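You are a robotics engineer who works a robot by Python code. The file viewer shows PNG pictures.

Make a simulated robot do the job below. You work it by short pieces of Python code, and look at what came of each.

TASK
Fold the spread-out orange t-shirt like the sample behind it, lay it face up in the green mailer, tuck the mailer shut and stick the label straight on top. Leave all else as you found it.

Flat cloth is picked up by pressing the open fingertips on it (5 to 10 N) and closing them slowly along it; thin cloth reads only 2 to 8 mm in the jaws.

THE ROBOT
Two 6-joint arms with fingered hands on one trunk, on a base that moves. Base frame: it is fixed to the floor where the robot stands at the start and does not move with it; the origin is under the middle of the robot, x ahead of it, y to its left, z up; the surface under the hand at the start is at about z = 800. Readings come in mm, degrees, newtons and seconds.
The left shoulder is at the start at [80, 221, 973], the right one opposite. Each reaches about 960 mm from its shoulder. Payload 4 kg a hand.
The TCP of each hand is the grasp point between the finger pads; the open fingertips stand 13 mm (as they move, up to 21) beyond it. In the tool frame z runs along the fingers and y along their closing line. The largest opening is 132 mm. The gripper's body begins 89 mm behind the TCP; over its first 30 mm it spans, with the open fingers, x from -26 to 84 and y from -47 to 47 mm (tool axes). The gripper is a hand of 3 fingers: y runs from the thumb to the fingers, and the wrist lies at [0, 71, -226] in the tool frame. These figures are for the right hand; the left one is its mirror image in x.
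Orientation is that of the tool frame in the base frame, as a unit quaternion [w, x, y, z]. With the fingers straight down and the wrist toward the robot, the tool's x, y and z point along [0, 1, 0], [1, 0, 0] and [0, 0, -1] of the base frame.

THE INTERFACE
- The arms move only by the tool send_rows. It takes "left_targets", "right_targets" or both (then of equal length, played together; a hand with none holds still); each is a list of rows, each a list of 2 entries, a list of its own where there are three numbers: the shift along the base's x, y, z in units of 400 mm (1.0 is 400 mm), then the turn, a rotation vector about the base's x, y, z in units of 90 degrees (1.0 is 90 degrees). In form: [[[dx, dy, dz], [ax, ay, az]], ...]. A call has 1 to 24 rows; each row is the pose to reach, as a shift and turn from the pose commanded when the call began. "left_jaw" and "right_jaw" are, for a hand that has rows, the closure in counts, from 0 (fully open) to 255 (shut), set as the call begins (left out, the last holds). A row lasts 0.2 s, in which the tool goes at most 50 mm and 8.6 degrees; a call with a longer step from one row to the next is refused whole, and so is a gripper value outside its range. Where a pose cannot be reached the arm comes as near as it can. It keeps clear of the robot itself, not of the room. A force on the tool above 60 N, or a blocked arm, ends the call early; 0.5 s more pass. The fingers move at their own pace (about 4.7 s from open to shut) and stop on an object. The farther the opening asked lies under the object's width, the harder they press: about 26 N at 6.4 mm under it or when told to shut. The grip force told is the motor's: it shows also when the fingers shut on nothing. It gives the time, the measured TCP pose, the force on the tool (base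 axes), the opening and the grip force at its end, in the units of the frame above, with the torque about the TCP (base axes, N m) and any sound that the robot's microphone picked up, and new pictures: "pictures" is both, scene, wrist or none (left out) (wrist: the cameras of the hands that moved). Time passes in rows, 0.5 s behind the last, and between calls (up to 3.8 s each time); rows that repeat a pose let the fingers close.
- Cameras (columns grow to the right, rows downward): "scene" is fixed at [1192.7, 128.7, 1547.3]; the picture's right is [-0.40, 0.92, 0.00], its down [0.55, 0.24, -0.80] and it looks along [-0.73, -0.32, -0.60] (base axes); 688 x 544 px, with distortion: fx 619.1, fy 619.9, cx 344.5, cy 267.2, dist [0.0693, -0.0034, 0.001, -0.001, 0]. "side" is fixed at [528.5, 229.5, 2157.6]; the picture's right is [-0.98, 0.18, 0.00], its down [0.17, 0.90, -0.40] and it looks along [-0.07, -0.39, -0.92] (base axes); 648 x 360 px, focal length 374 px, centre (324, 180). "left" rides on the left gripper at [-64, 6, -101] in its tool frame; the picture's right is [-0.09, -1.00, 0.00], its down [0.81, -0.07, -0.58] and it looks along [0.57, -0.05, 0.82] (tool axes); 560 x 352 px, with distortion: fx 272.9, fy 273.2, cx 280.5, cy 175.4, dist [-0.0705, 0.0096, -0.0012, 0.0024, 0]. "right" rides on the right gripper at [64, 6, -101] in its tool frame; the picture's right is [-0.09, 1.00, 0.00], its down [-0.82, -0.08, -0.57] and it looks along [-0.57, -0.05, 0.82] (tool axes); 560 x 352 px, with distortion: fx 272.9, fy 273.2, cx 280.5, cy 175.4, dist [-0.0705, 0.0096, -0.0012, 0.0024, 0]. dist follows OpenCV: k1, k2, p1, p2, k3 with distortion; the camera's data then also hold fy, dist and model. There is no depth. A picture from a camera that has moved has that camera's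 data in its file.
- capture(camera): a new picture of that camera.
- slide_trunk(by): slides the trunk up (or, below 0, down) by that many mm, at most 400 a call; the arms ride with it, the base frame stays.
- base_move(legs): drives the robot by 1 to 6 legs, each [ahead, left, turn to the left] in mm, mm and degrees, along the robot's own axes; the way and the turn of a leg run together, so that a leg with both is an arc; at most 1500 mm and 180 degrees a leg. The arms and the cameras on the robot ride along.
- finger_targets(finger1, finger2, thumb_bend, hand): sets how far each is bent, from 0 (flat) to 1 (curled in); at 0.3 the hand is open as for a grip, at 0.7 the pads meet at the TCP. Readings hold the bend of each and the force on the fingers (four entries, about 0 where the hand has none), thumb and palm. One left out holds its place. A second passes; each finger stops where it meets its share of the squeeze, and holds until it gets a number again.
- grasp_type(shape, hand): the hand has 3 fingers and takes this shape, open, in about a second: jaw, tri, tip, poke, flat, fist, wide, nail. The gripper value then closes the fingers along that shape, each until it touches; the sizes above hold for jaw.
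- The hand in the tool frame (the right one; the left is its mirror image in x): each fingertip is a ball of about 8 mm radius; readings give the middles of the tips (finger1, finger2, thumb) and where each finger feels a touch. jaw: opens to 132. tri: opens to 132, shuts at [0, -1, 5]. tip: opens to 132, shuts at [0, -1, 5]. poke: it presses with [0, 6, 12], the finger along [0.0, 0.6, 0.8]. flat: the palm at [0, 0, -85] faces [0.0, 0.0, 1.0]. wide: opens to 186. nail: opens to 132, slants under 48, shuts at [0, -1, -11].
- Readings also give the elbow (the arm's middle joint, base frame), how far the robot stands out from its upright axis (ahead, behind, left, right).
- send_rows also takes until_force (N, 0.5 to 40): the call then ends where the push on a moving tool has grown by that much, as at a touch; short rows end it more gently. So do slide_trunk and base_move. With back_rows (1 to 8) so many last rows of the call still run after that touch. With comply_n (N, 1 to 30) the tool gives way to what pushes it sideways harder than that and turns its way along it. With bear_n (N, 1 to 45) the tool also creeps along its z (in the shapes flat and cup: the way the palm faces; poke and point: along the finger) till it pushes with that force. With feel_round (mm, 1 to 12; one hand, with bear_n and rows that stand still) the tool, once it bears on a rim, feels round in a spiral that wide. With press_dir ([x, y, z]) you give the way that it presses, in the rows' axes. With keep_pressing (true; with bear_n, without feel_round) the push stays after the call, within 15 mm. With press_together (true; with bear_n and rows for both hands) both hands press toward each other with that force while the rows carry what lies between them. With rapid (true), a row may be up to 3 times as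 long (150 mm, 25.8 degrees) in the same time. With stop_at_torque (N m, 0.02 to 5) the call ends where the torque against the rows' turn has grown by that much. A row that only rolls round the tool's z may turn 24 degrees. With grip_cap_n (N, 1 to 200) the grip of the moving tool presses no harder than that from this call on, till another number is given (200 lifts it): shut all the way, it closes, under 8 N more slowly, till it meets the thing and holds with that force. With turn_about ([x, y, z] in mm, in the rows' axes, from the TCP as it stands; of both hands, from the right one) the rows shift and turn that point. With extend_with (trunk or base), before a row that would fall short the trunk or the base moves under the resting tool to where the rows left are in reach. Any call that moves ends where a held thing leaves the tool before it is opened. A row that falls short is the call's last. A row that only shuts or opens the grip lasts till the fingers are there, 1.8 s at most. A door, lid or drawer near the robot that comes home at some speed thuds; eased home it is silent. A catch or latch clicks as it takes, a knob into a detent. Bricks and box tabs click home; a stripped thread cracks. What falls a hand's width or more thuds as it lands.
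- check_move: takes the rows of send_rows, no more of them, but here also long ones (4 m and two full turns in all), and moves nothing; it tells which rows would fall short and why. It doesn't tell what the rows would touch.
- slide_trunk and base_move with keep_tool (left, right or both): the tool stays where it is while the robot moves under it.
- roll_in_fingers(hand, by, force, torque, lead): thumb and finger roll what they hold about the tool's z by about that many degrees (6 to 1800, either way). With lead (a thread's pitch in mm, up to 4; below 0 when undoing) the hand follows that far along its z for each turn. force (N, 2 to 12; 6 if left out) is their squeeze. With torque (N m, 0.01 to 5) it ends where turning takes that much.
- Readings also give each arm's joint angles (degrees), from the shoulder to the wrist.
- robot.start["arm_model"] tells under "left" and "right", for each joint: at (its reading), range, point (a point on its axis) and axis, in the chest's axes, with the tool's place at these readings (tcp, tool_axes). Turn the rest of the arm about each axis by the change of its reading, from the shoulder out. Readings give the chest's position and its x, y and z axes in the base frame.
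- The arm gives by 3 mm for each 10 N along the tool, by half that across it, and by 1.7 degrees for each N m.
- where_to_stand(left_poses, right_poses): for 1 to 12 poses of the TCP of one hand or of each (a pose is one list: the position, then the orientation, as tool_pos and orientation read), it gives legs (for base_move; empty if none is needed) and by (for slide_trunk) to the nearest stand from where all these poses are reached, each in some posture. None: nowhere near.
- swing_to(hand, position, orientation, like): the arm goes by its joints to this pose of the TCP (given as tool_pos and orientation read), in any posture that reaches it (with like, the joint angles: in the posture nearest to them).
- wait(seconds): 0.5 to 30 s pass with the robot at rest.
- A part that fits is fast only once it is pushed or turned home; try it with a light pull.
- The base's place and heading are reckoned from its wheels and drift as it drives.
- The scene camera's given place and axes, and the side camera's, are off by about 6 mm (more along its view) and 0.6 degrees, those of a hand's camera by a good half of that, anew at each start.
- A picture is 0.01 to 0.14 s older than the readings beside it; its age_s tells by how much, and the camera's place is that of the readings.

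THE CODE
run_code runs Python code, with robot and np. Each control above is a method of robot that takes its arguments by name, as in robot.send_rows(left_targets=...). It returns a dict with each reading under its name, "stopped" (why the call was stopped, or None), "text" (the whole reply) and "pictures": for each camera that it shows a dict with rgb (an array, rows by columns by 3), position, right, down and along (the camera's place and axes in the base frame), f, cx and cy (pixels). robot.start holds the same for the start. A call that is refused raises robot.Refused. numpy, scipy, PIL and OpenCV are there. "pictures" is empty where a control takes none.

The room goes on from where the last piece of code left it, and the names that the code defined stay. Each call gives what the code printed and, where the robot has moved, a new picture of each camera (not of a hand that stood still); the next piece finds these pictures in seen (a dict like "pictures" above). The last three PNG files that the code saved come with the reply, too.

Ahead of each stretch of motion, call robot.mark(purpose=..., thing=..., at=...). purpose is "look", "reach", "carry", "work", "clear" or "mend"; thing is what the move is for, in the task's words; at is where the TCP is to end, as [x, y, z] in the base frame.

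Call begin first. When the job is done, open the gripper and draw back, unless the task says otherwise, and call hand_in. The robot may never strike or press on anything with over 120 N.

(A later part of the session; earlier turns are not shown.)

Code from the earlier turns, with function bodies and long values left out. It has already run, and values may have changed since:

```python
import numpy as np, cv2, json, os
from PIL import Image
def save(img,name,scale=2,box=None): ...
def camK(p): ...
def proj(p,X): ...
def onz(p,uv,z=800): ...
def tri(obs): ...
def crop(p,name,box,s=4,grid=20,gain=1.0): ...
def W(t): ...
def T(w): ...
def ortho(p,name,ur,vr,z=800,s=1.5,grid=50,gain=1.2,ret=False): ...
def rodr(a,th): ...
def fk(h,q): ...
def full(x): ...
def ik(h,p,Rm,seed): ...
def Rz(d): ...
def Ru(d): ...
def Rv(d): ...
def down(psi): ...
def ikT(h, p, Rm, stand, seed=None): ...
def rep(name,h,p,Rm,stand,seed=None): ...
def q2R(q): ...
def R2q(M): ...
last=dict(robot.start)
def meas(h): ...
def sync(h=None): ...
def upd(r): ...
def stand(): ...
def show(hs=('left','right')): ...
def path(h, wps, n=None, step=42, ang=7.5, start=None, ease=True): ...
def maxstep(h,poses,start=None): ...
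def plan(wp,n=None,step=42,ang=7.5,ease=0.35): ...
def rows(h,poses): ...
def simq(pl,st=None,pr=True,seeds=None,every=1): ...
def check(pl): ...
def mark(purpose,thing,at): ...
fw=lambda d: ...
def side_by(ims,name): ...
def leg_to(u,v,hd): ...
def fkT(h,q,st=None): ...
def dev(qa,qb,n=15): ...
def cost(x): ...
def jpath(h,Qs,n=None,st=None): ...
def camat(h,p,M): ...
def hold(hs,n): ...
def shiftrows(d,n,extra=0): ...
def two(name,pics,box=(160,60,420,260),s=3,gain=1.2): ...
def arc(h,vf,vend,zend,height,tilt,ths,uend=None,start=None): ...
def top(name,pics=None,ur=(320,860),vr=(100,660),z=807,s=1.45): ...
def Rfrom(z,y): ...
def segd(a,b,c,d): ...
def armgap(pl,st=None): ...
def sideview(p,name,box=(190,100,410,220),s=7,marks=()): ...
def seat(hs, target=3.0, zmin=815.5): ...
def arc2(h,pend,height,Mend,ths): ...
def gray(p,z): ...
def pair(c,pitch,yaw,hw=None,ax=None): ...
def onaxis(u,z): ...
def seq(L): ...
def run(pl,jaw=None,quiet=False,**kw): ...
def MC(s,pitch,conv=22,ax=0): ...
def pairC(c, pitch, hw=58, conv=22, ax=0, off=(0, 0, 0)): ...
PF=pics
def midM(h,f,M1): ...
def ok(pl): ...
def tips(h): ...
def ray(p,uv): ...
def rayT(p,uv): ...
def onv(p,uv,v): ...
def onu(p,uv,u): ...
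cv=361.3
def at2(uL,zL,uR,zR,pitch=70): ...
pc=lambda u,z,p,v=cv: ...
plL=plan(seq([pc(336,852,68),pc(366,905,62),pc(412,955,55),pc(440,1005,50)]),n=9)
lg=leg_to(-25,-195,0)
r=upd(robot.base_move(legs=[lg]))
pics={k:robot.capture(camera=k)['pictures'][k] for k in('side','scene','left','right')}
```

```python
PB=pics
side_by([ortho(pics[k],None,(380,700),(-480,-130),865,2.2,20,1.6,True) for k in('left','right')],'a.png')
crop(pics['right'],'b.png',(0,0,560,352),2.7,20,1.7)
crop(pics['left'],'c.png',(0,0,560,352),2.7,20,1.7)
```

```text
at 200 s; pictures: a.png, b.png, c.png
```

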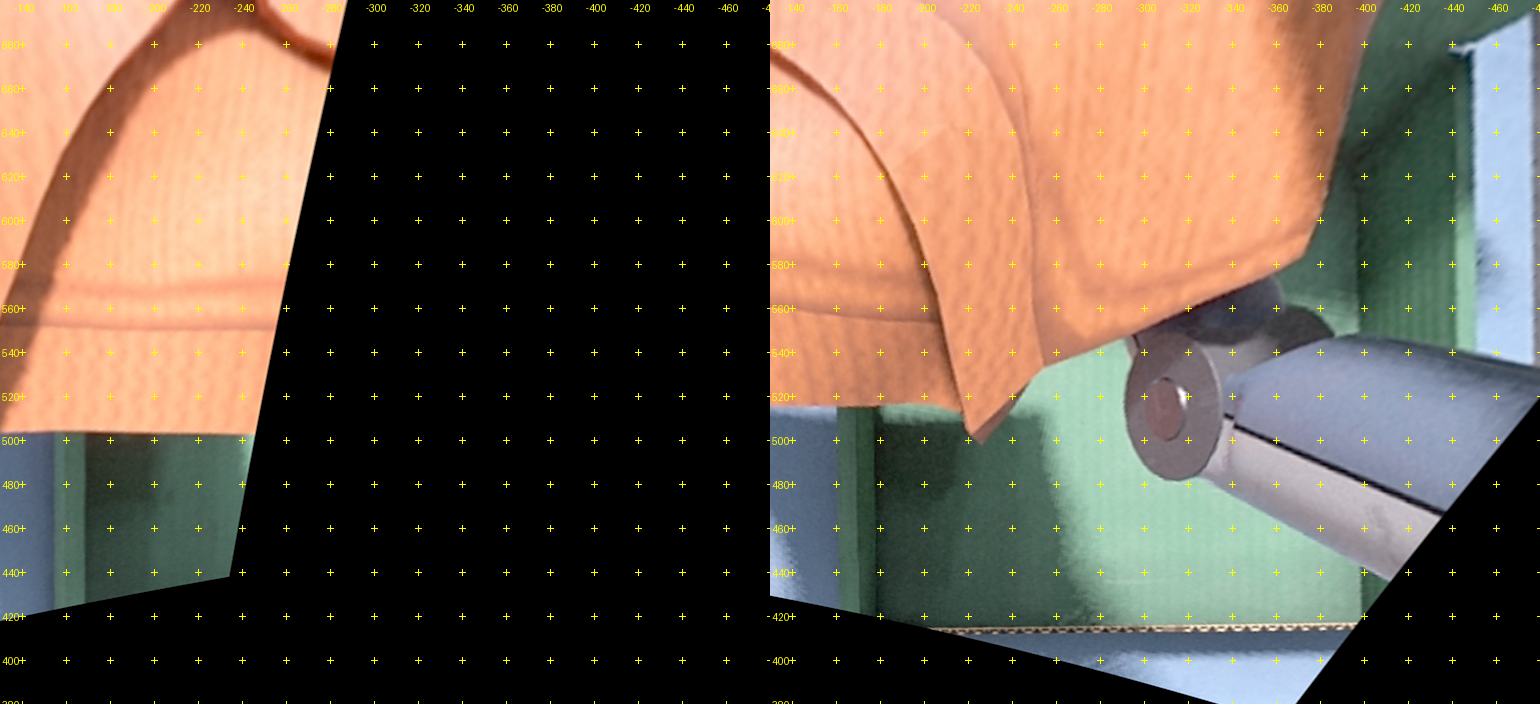

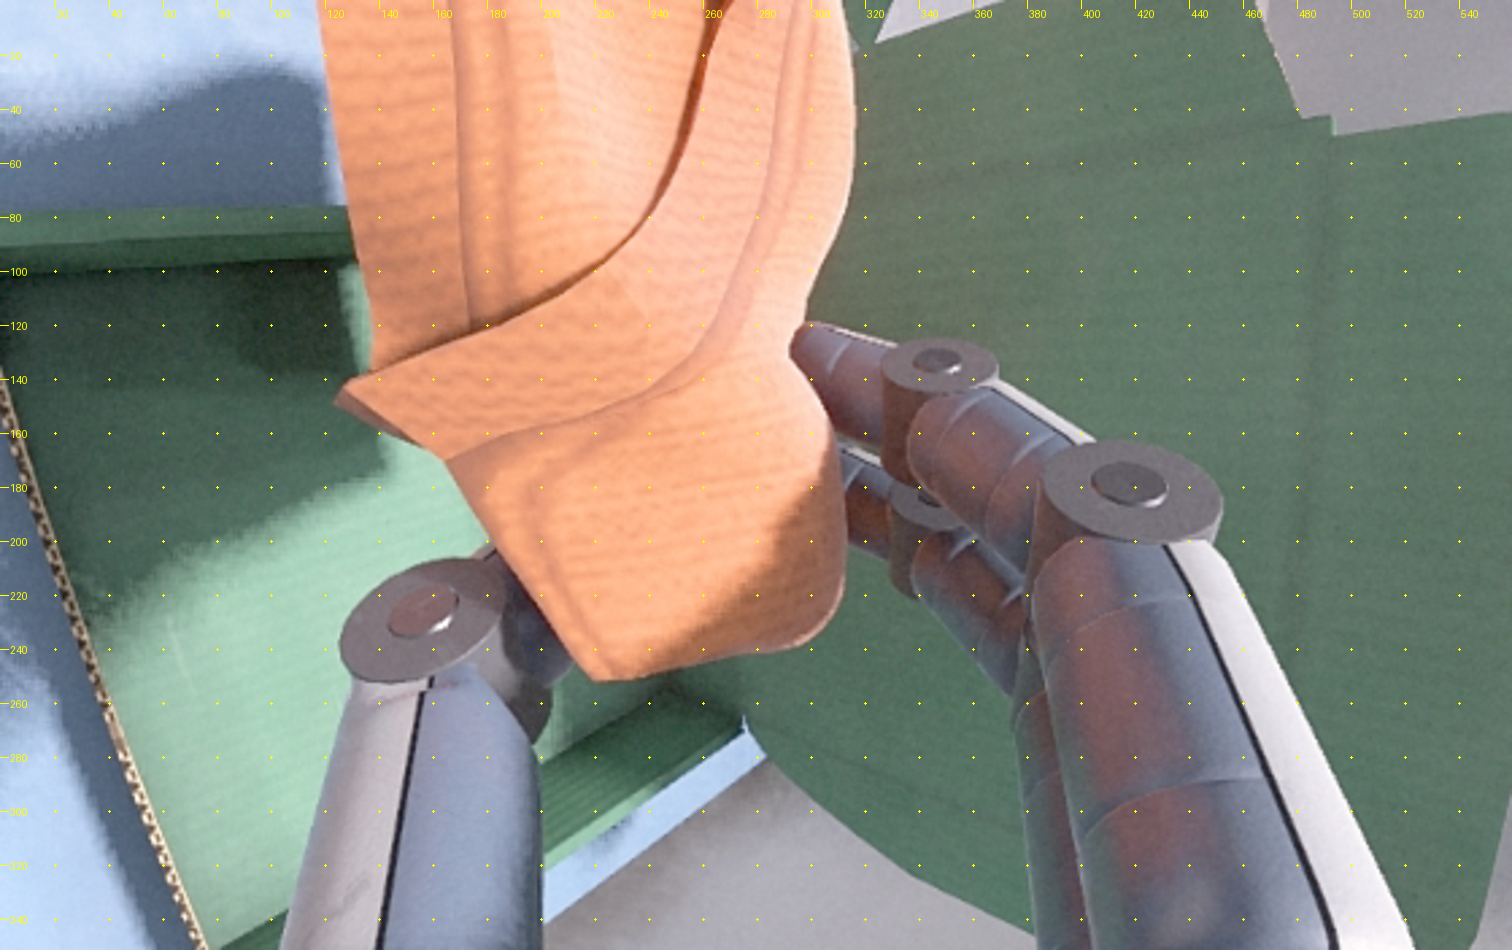

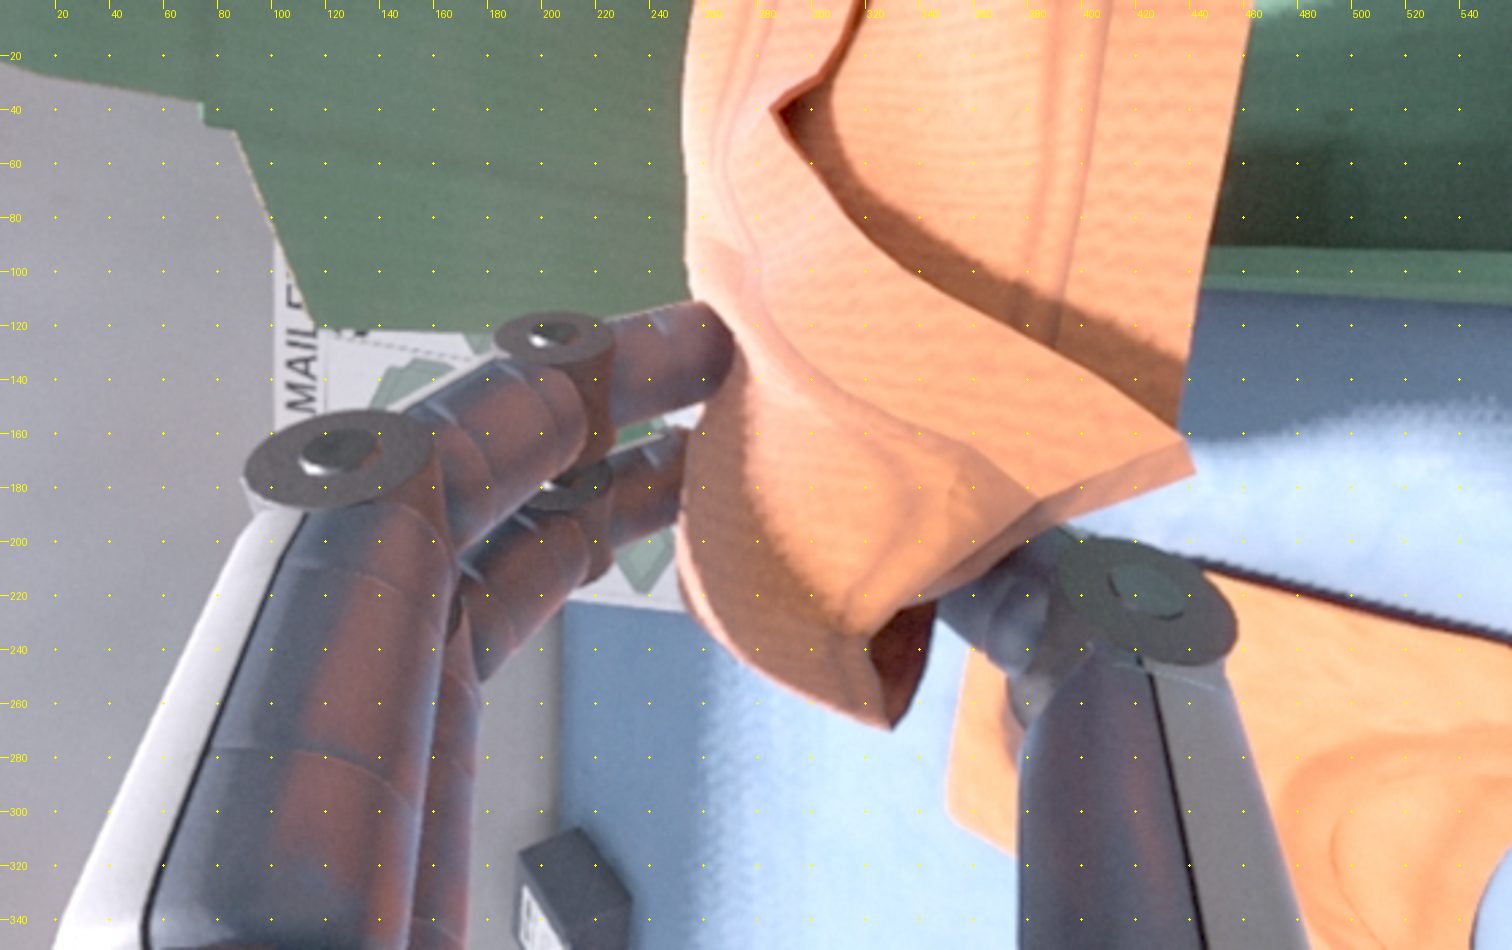

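```python
sync()
pb=lambda u,z,p,v=-304.5,hw=56,conv=22: pairC((u,v,z),p,hw=hw,conv=conv,off=(0,0,4.5),ax=0.5)
plB=plan(seq([pb(555,1050,50,-250),pb(596,1015,50,-302),pb(606,958,50),pb(586,917,46),pb(549,876,40),pb(522,838,35)]),n=18)
res=armgap(plB); print([res[h][-1][0].round() for h in res]); assert ok(plB)
print([((plB['left'][i][0]+plB['right'][i][0])/2).round().astype(int).tolist() for i in range(len(plB['left']))])
mark('carry','folded t-shirt into the green mailer',(520,-304.5,842))
r=run(plB)
pics={k:robot.capture(camera=k)['pictures'][k] for k in('side','scene','left','right')}
side_by([ortho(pics['side'],None,(330,730),(-520,-60),815,1.65,50,1.7,True),ortho(pics['scene'],None,(330,730),(-520,-60),818,1.65,50,1.2,True)],'a.png')
crop(pics['scene'],'b.png',(60,0,420,320),3.5,0)
two('c.png',pics,box=(0,0,560,352),s=1.5,gain=1.4)
```

```text
arm gap [21 21 21 21 20 20 20 21 21 21 21 21 21 21 21 21 21 21] {'left': 'err 0 marg 20 low 1053', 'right': 'err 0 marg 20 low 1053'}
[array([-25.,  17.,   0.,  50.,  20., -68.,   4.]), array([  4.,   9.,   0.,  61.,  16., -79., -22.])]
[[509, -182, 1062], [516, -195, 1061], [525, -209, 1060], [534, -225, 1058], [546, -241, 1055], [559, -260, 1050], [575, -282, 1040], [589, -300, 1024], [597, -303, 1003], [602, -304, 974], [600, -305, 947], [586, -305, 925], [572, -305, 906], [557, -305, 891], [545, -305, 878], [535, -305, 865], [527, -305, 853], [520, -305, 841]]
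left p [ 518.4 -246.8  841.8] y [0.82 0.01 0.57] z [ 0.53 -0.37 -0.76] F [ 0.6 -0.7  0.3] gap 8.4 gf 10.0 q [-25  17  50  20 -67   4]
right p [ 519.7 -361.9  841.3] y [0.82 0.01 0.57] z [ 0.53  0.38 -0.76] F [-1.   1.5 -0.8] gap 0.0 gf 10.0 q [  4   9  61  16 -79 -23]
stopped: None | clock 204.5 | stand [-2.870e+01 -1.973e+02  2.000e-01  5.944e+02]
at 205 s; pictures: scene, right, left, side, a.png, b.png, c.png
```

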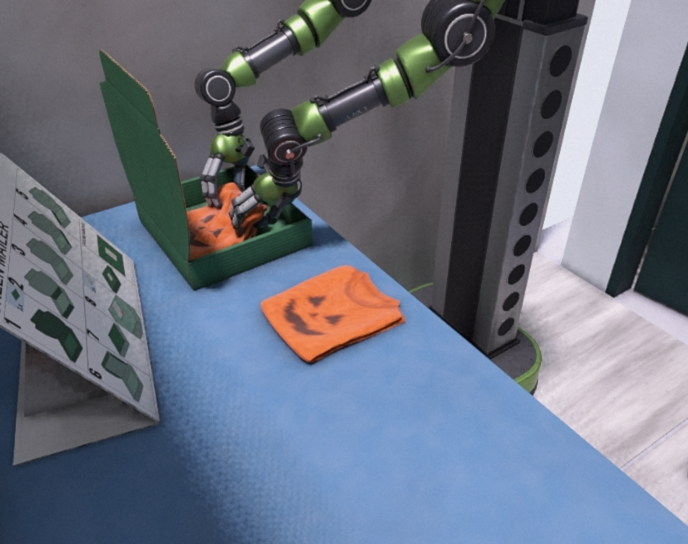

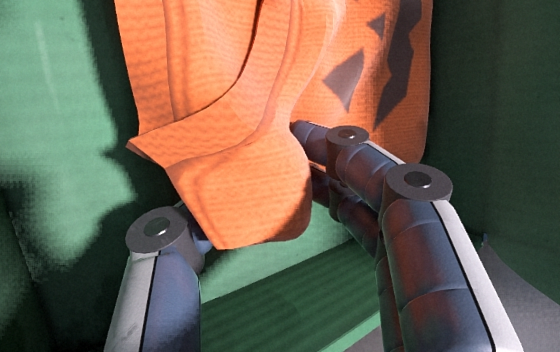

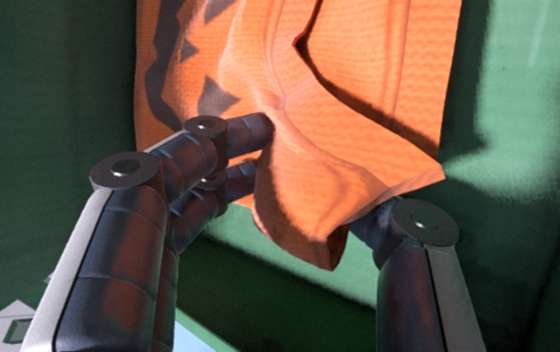

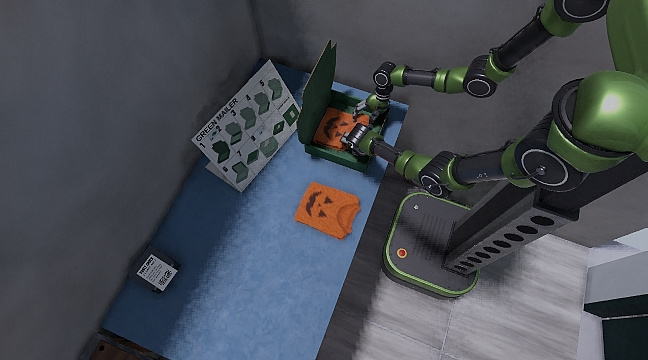

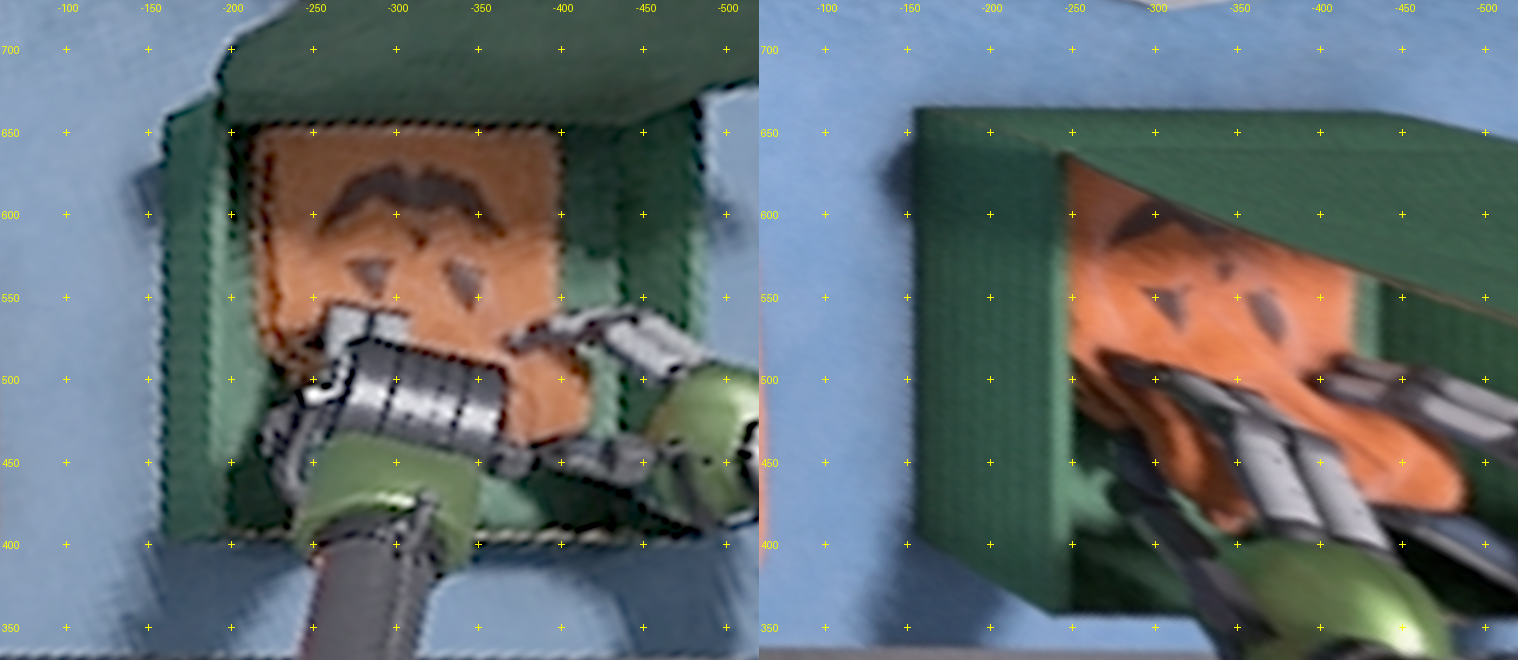

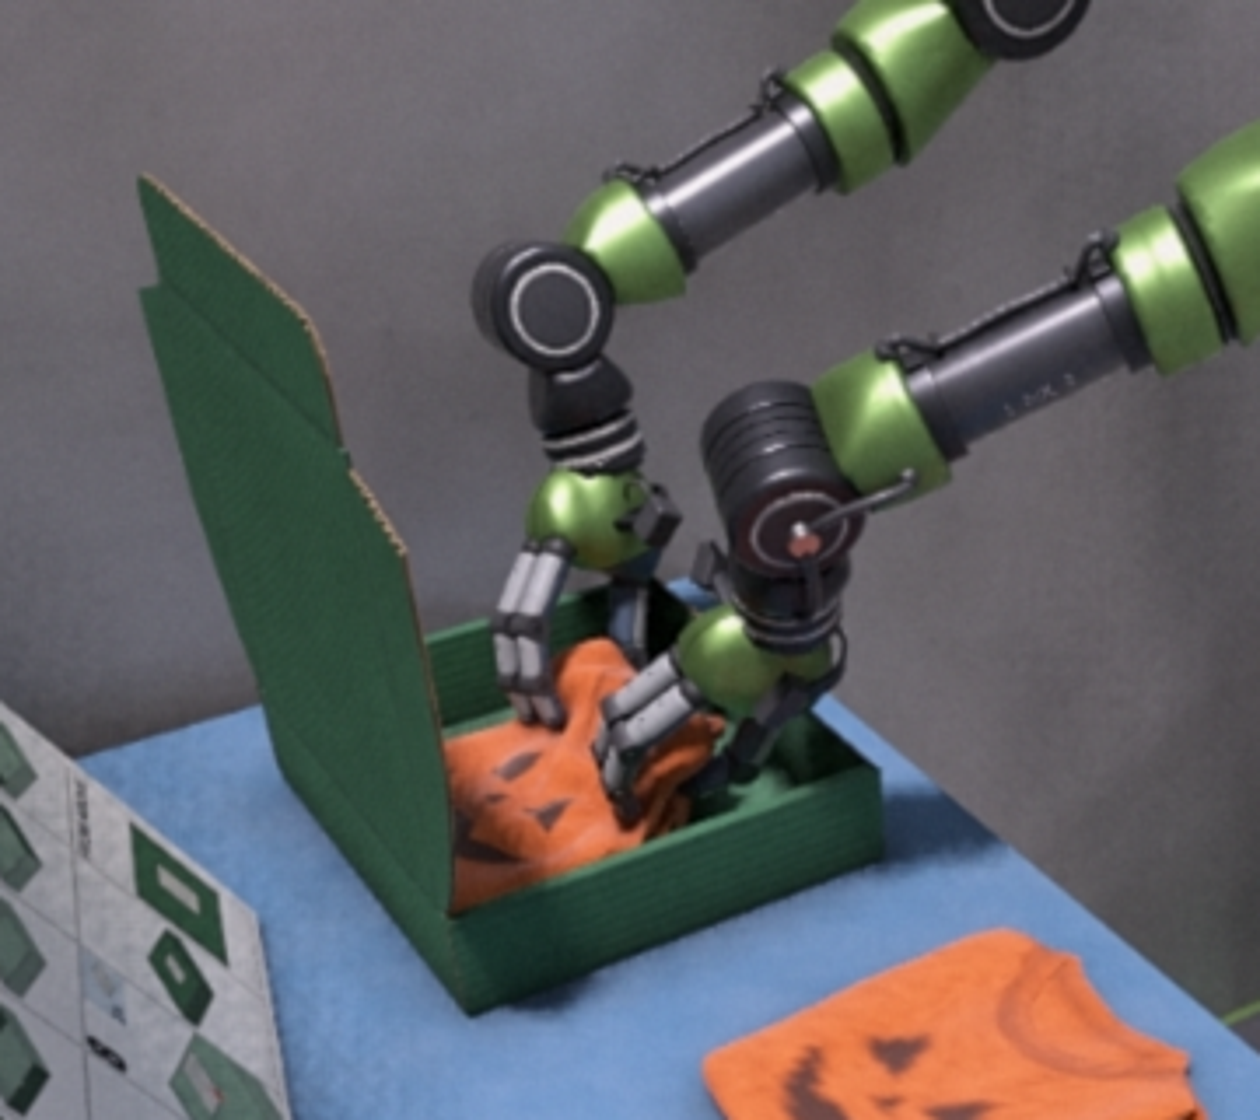

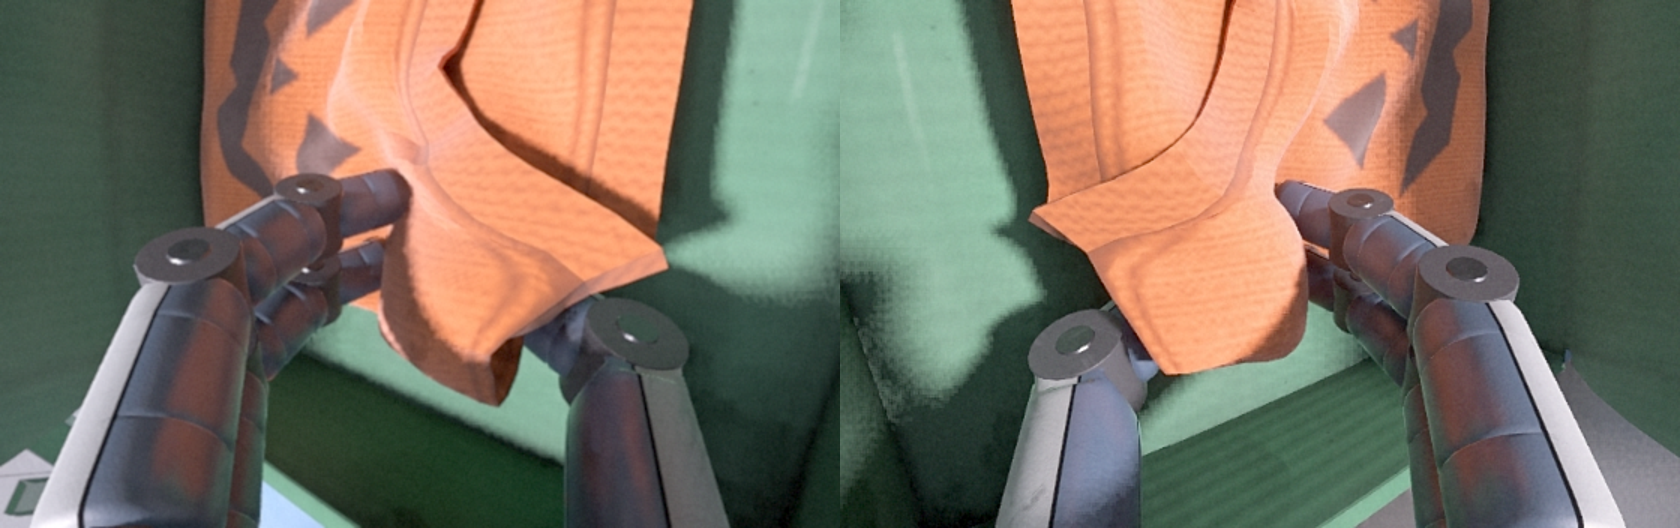

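```python
Q=[(522,837,35,56,22),(521,836,35,58,22),(519,835,35,64,20),(516,835,34,74,17),(513,835,33,85,14),(510,836,32,95,11),(507,839,31,101,9),(505,848,30,103,8),(504,868,30,104,8),(505,900,31,104,8),(509,940,33,104,8),(516,982,36,104,8),(524,1018,39,104,8),(531,1042,42,104,8),(535,1052,44,104,8)]
plR=seq([pb(u,z,p,hw=w,conv=c) for u,z,p,w,c in Q])
print([round(maxstep(h,plR[h]),2) for h in plR])
res=armgap(plR); print('right wrist v',[int(x[3][5][1]) for x in res['right']]); assert ok(plR)
mark('clear','t-shirt in the mailer',(533,-304.5,1055))
r=run(plR,jaw={'left':198,'right':198}); print([l for l in r['text'].split('\n') if 'stands' in l])
pics={k:robot.capture(camera=k)['pictures'][k] for k in('side','scene','left','right')}
side_by([ortho(pics['side'],None,(330,730),(-520,-60),815,1.65,50,1.7,True),ortho(pics['scene'],None,(330,730),(-520,-60),818,1.65,50,1.2,True)],'a.png')
crop(pics['scene'],'b.png',(60,0,420,320),3.5,0)
two('c.png',pics,box=(0,0,560,352),s=1.5,gain=1.4)
```

```text
[np.float64(0.87), np.float64(0.87)]
arm gap [21 25 29 36 45 53 57 57 59 59 59 59 59 59 59] {'left': 'err 0 marg 13 low 1051', 'right': 'err 0 marg 9 low 1051'}
right wrist v [-447, -449, -447, -446, -445, -443, -442, -440, -441, -441, -441, -441, -441, -441, -441]
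left p [ 529.9 -199.5 1055.8] y [0.72 0.01 0.69] z [ 0.69 -0.13 -0.71] F [ 0.8 -0.5 -1.4] gap 30.6 gf 0.1 q [ -28    7  100    4 -101   23]
right p [ 532.5 -409.1 1055.3] y [0.72 0.01 0.69] z [ 0.68  0.14 -0.72] F [-1.5  2.1 -0.9] gap 29.4 gf 0.0 q [   4    0  108    7 -105   -8]
stopped: None | clock 208.9 | stand [-2.910e+01 -1.971e+02  2.000e-01  5.944e+02]
['stands out: [600.0, 290.0, 320.0, 300.0]']
at 209 s; pictures: scene, right, left, side, a.png, b.png, c.png
```

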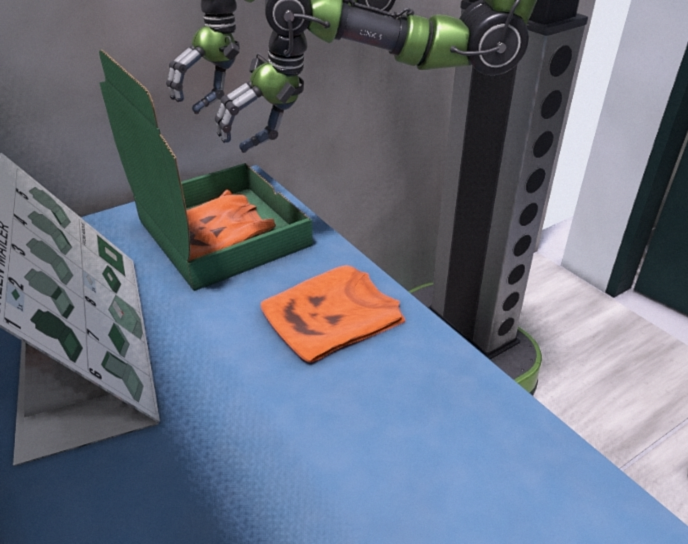

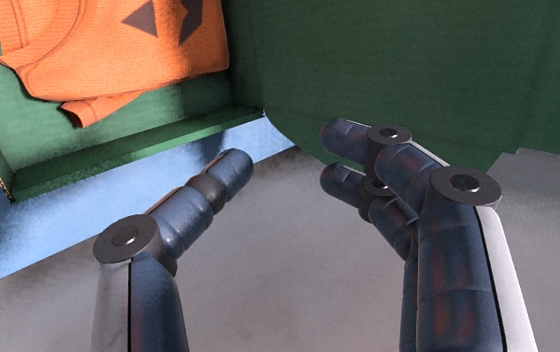

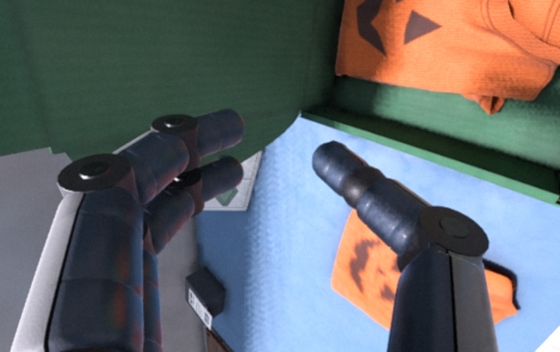

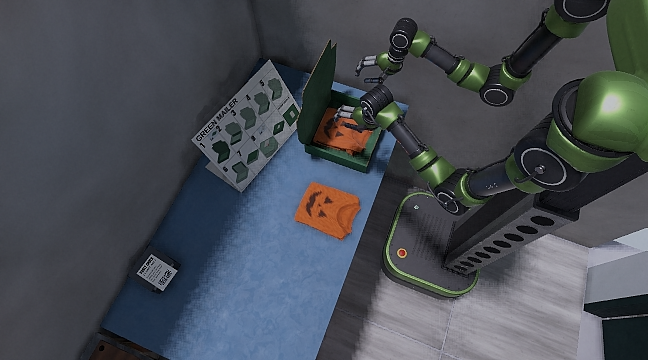

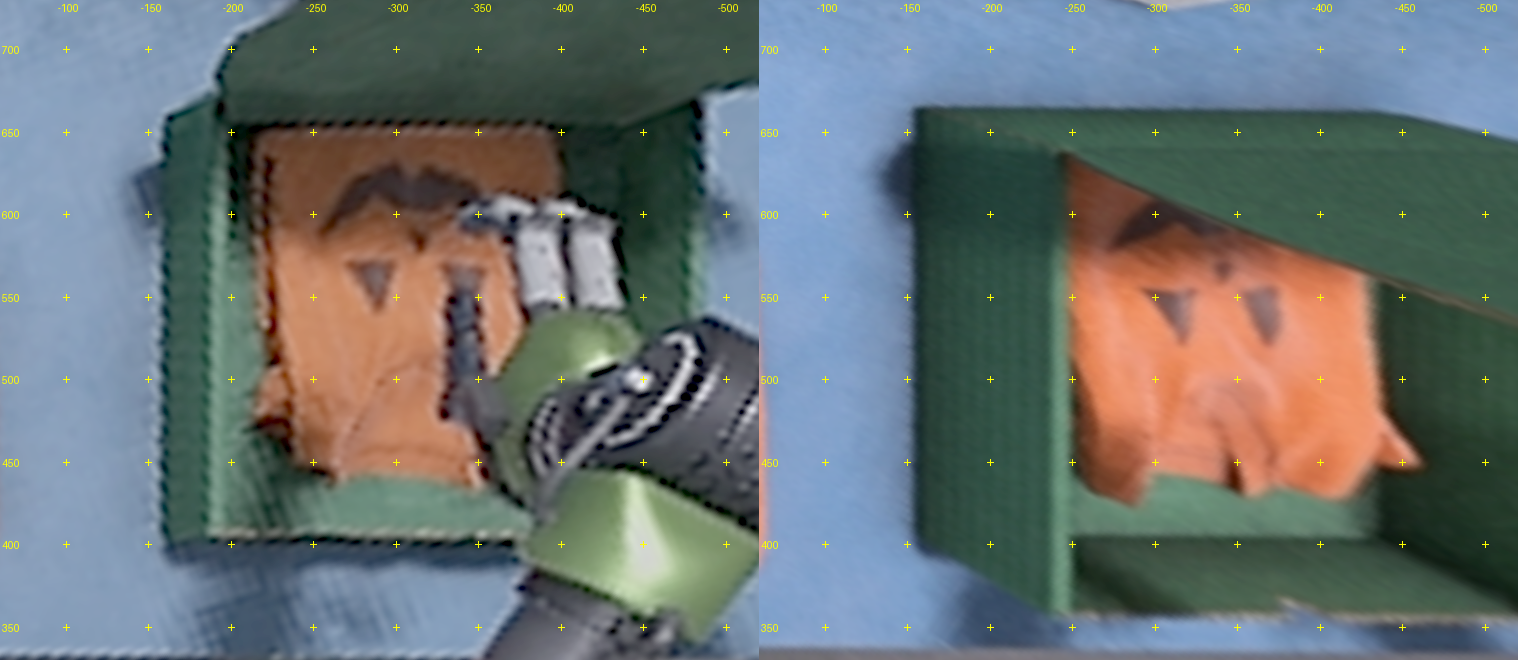

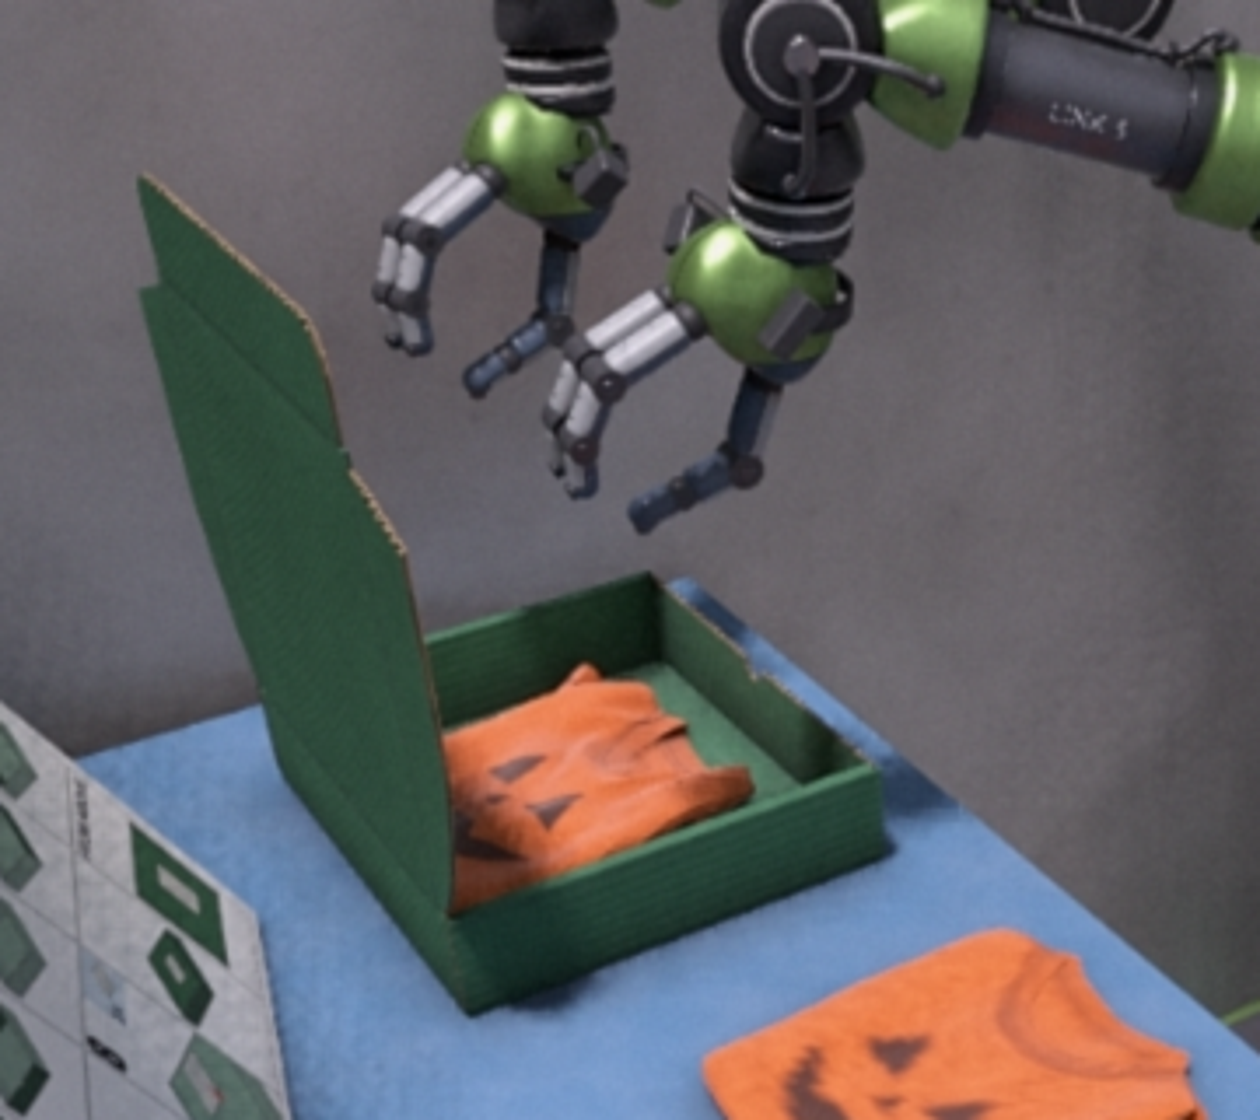

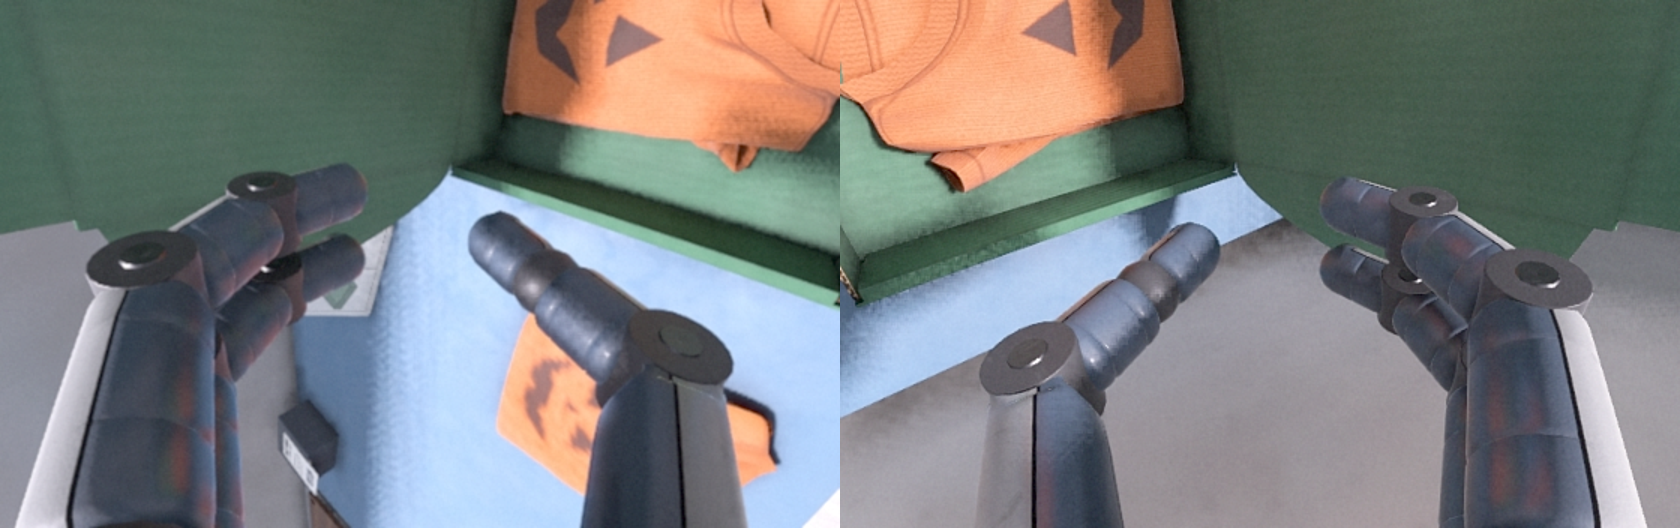

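```python
PC=pics
side_by([ortho(pics[k],None,(400,690),(-460,-150),812,2.45,20,1.4,True) for k in('left','right')],'a.png')
side_by([ortho(pics[k],None,(390,700),(-480,-130),865,2.2,20,1.7,True) for k in('left','right')],'b.png')
side_by([Image.fromarray(np.clip((p['scene']['rgb'][140:300,160:330]/255.)**(1/1.4)*255,0,255).astype(np.uint8)).resize((765,720),Image.BICUBIC) for p in(PF,PC)],'c.png')
```

```text
at 209 s; pictures: a.png, b.png, c.png
```

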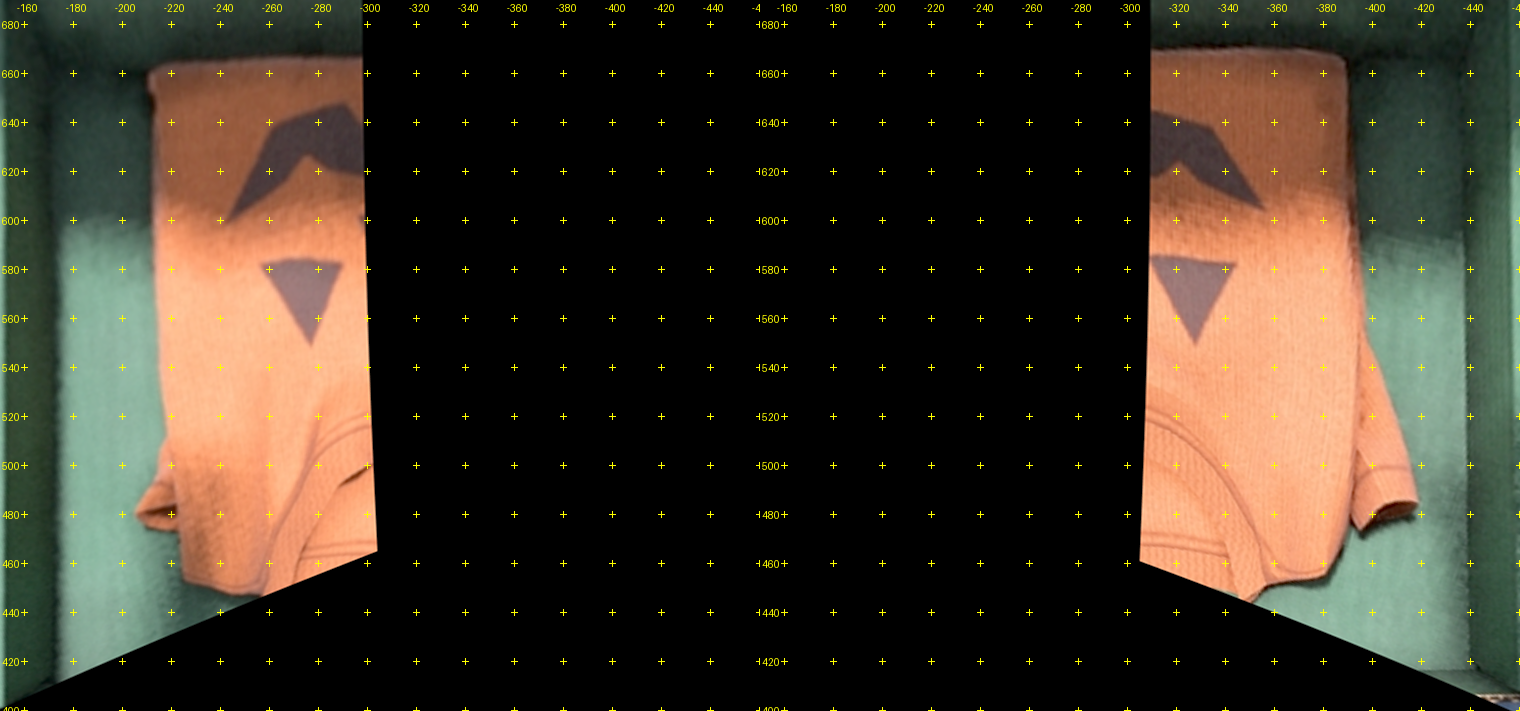

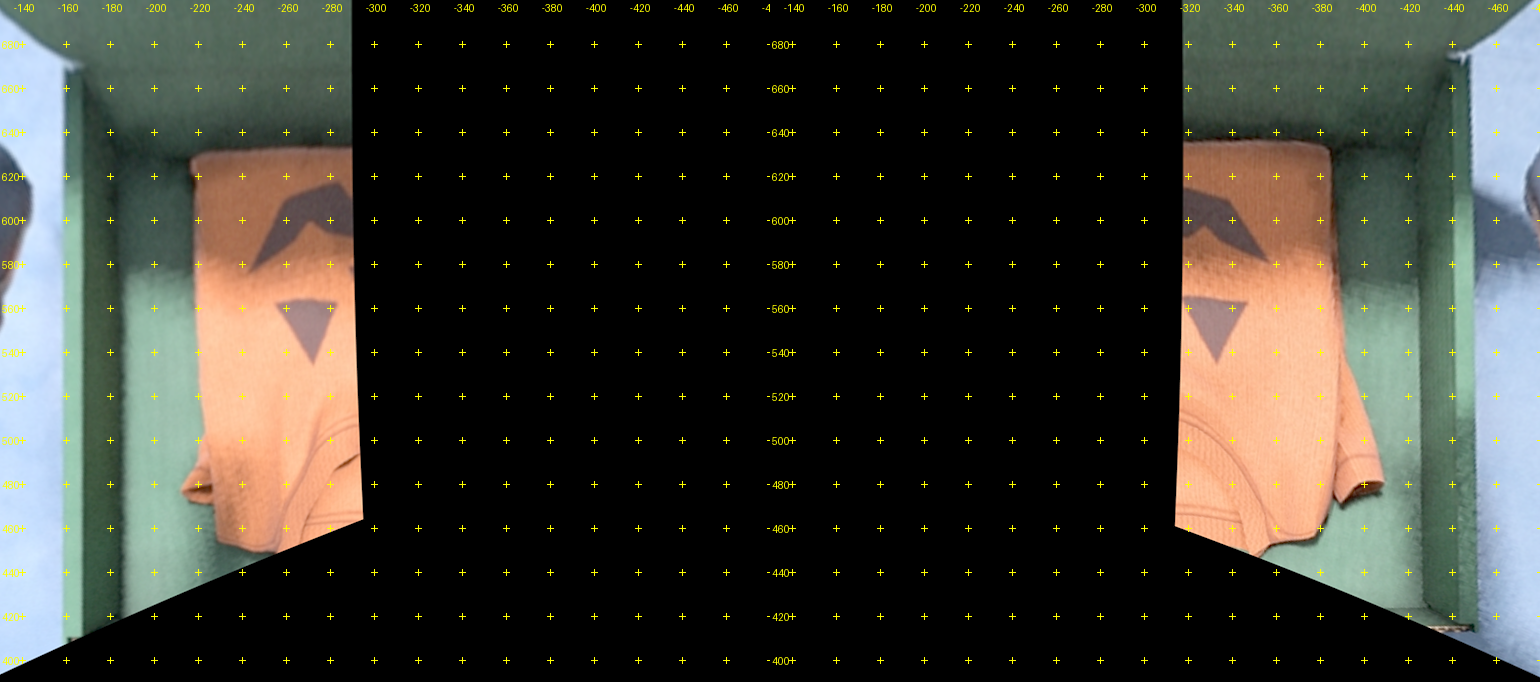

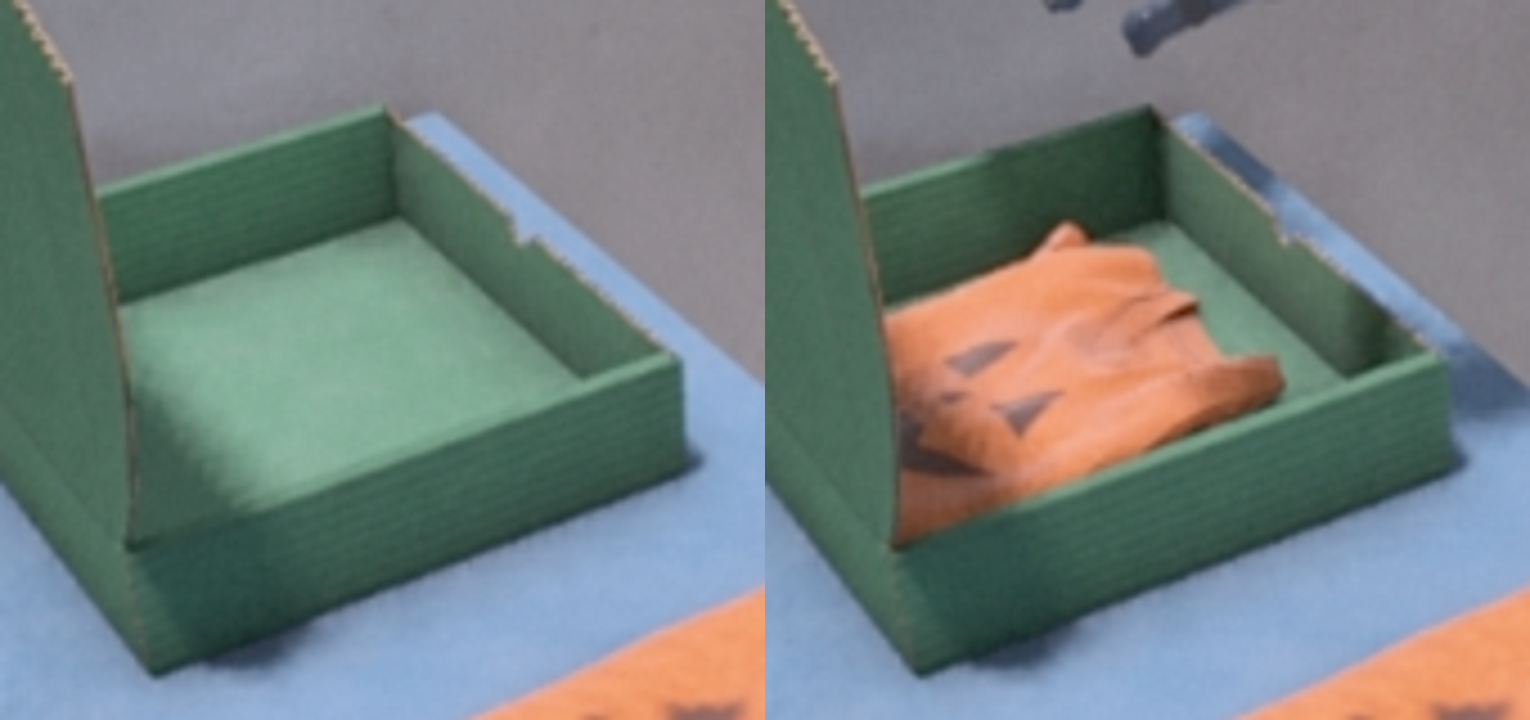

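```python
crop(PC['right'],'b.png',(220,60,560,300),4.4,20,1.7)
crop(PC['left'],'c.png',(0,60,340,300),4.4,20,1.7)
# finger joints in the tool frame from the right camera
cpos=np.array([64,6,-101.]); Mc=np.array([[-0.09,1,0],[-0.82,-0.08,-0.57],[-0.57,-0.05,0.82]])
pt_={'position':cpos,'right':Mc[0],'down':Mc[1],'along':Mc[2],'f':272.9,'fy':273.2,'cx':280.5,'cy':175.4,'dist':PC['right']['dist'],'rgb':PC['right']['rgb'],'model':'radial'}
def onx(uv,x): c,v=ray(pt_,uv); return (c+v[0]*(x-c[0])/v[0][0]).round(1)
for G_,dip,pip,th in((87,(453,134),(518,194),(87,259)),(45,(405,133),(481,185),(109,243)),(29.4,(389,133),(465,181),(124,236)),(3,(346,135),(416,179),(152,228))):
    print(G_,onx(dip,21.5),onx(pip,23),onx(th,11.5))
```

```text
87 [ 21.5  57.1 -24. ] [ 23.   54.9 -56.2] [ 11.5 -50.3 -56.6]
45 [ 21.5  42.9 -20.7] [ 23.   48.9 -52. ] [ 11.5 -46.7 -51.2]
29.4 [ 21.5  38.  -19.8] [ 23.   46.2 -50.1] [ 11.5 -43.3 -48.8]
3 [ 21.5  24.  -18.8] [ 23.   35.3 -47.7] [ 11.5 -35.8 -46.2]
at 209 s; pictures: b.png, c.png
```

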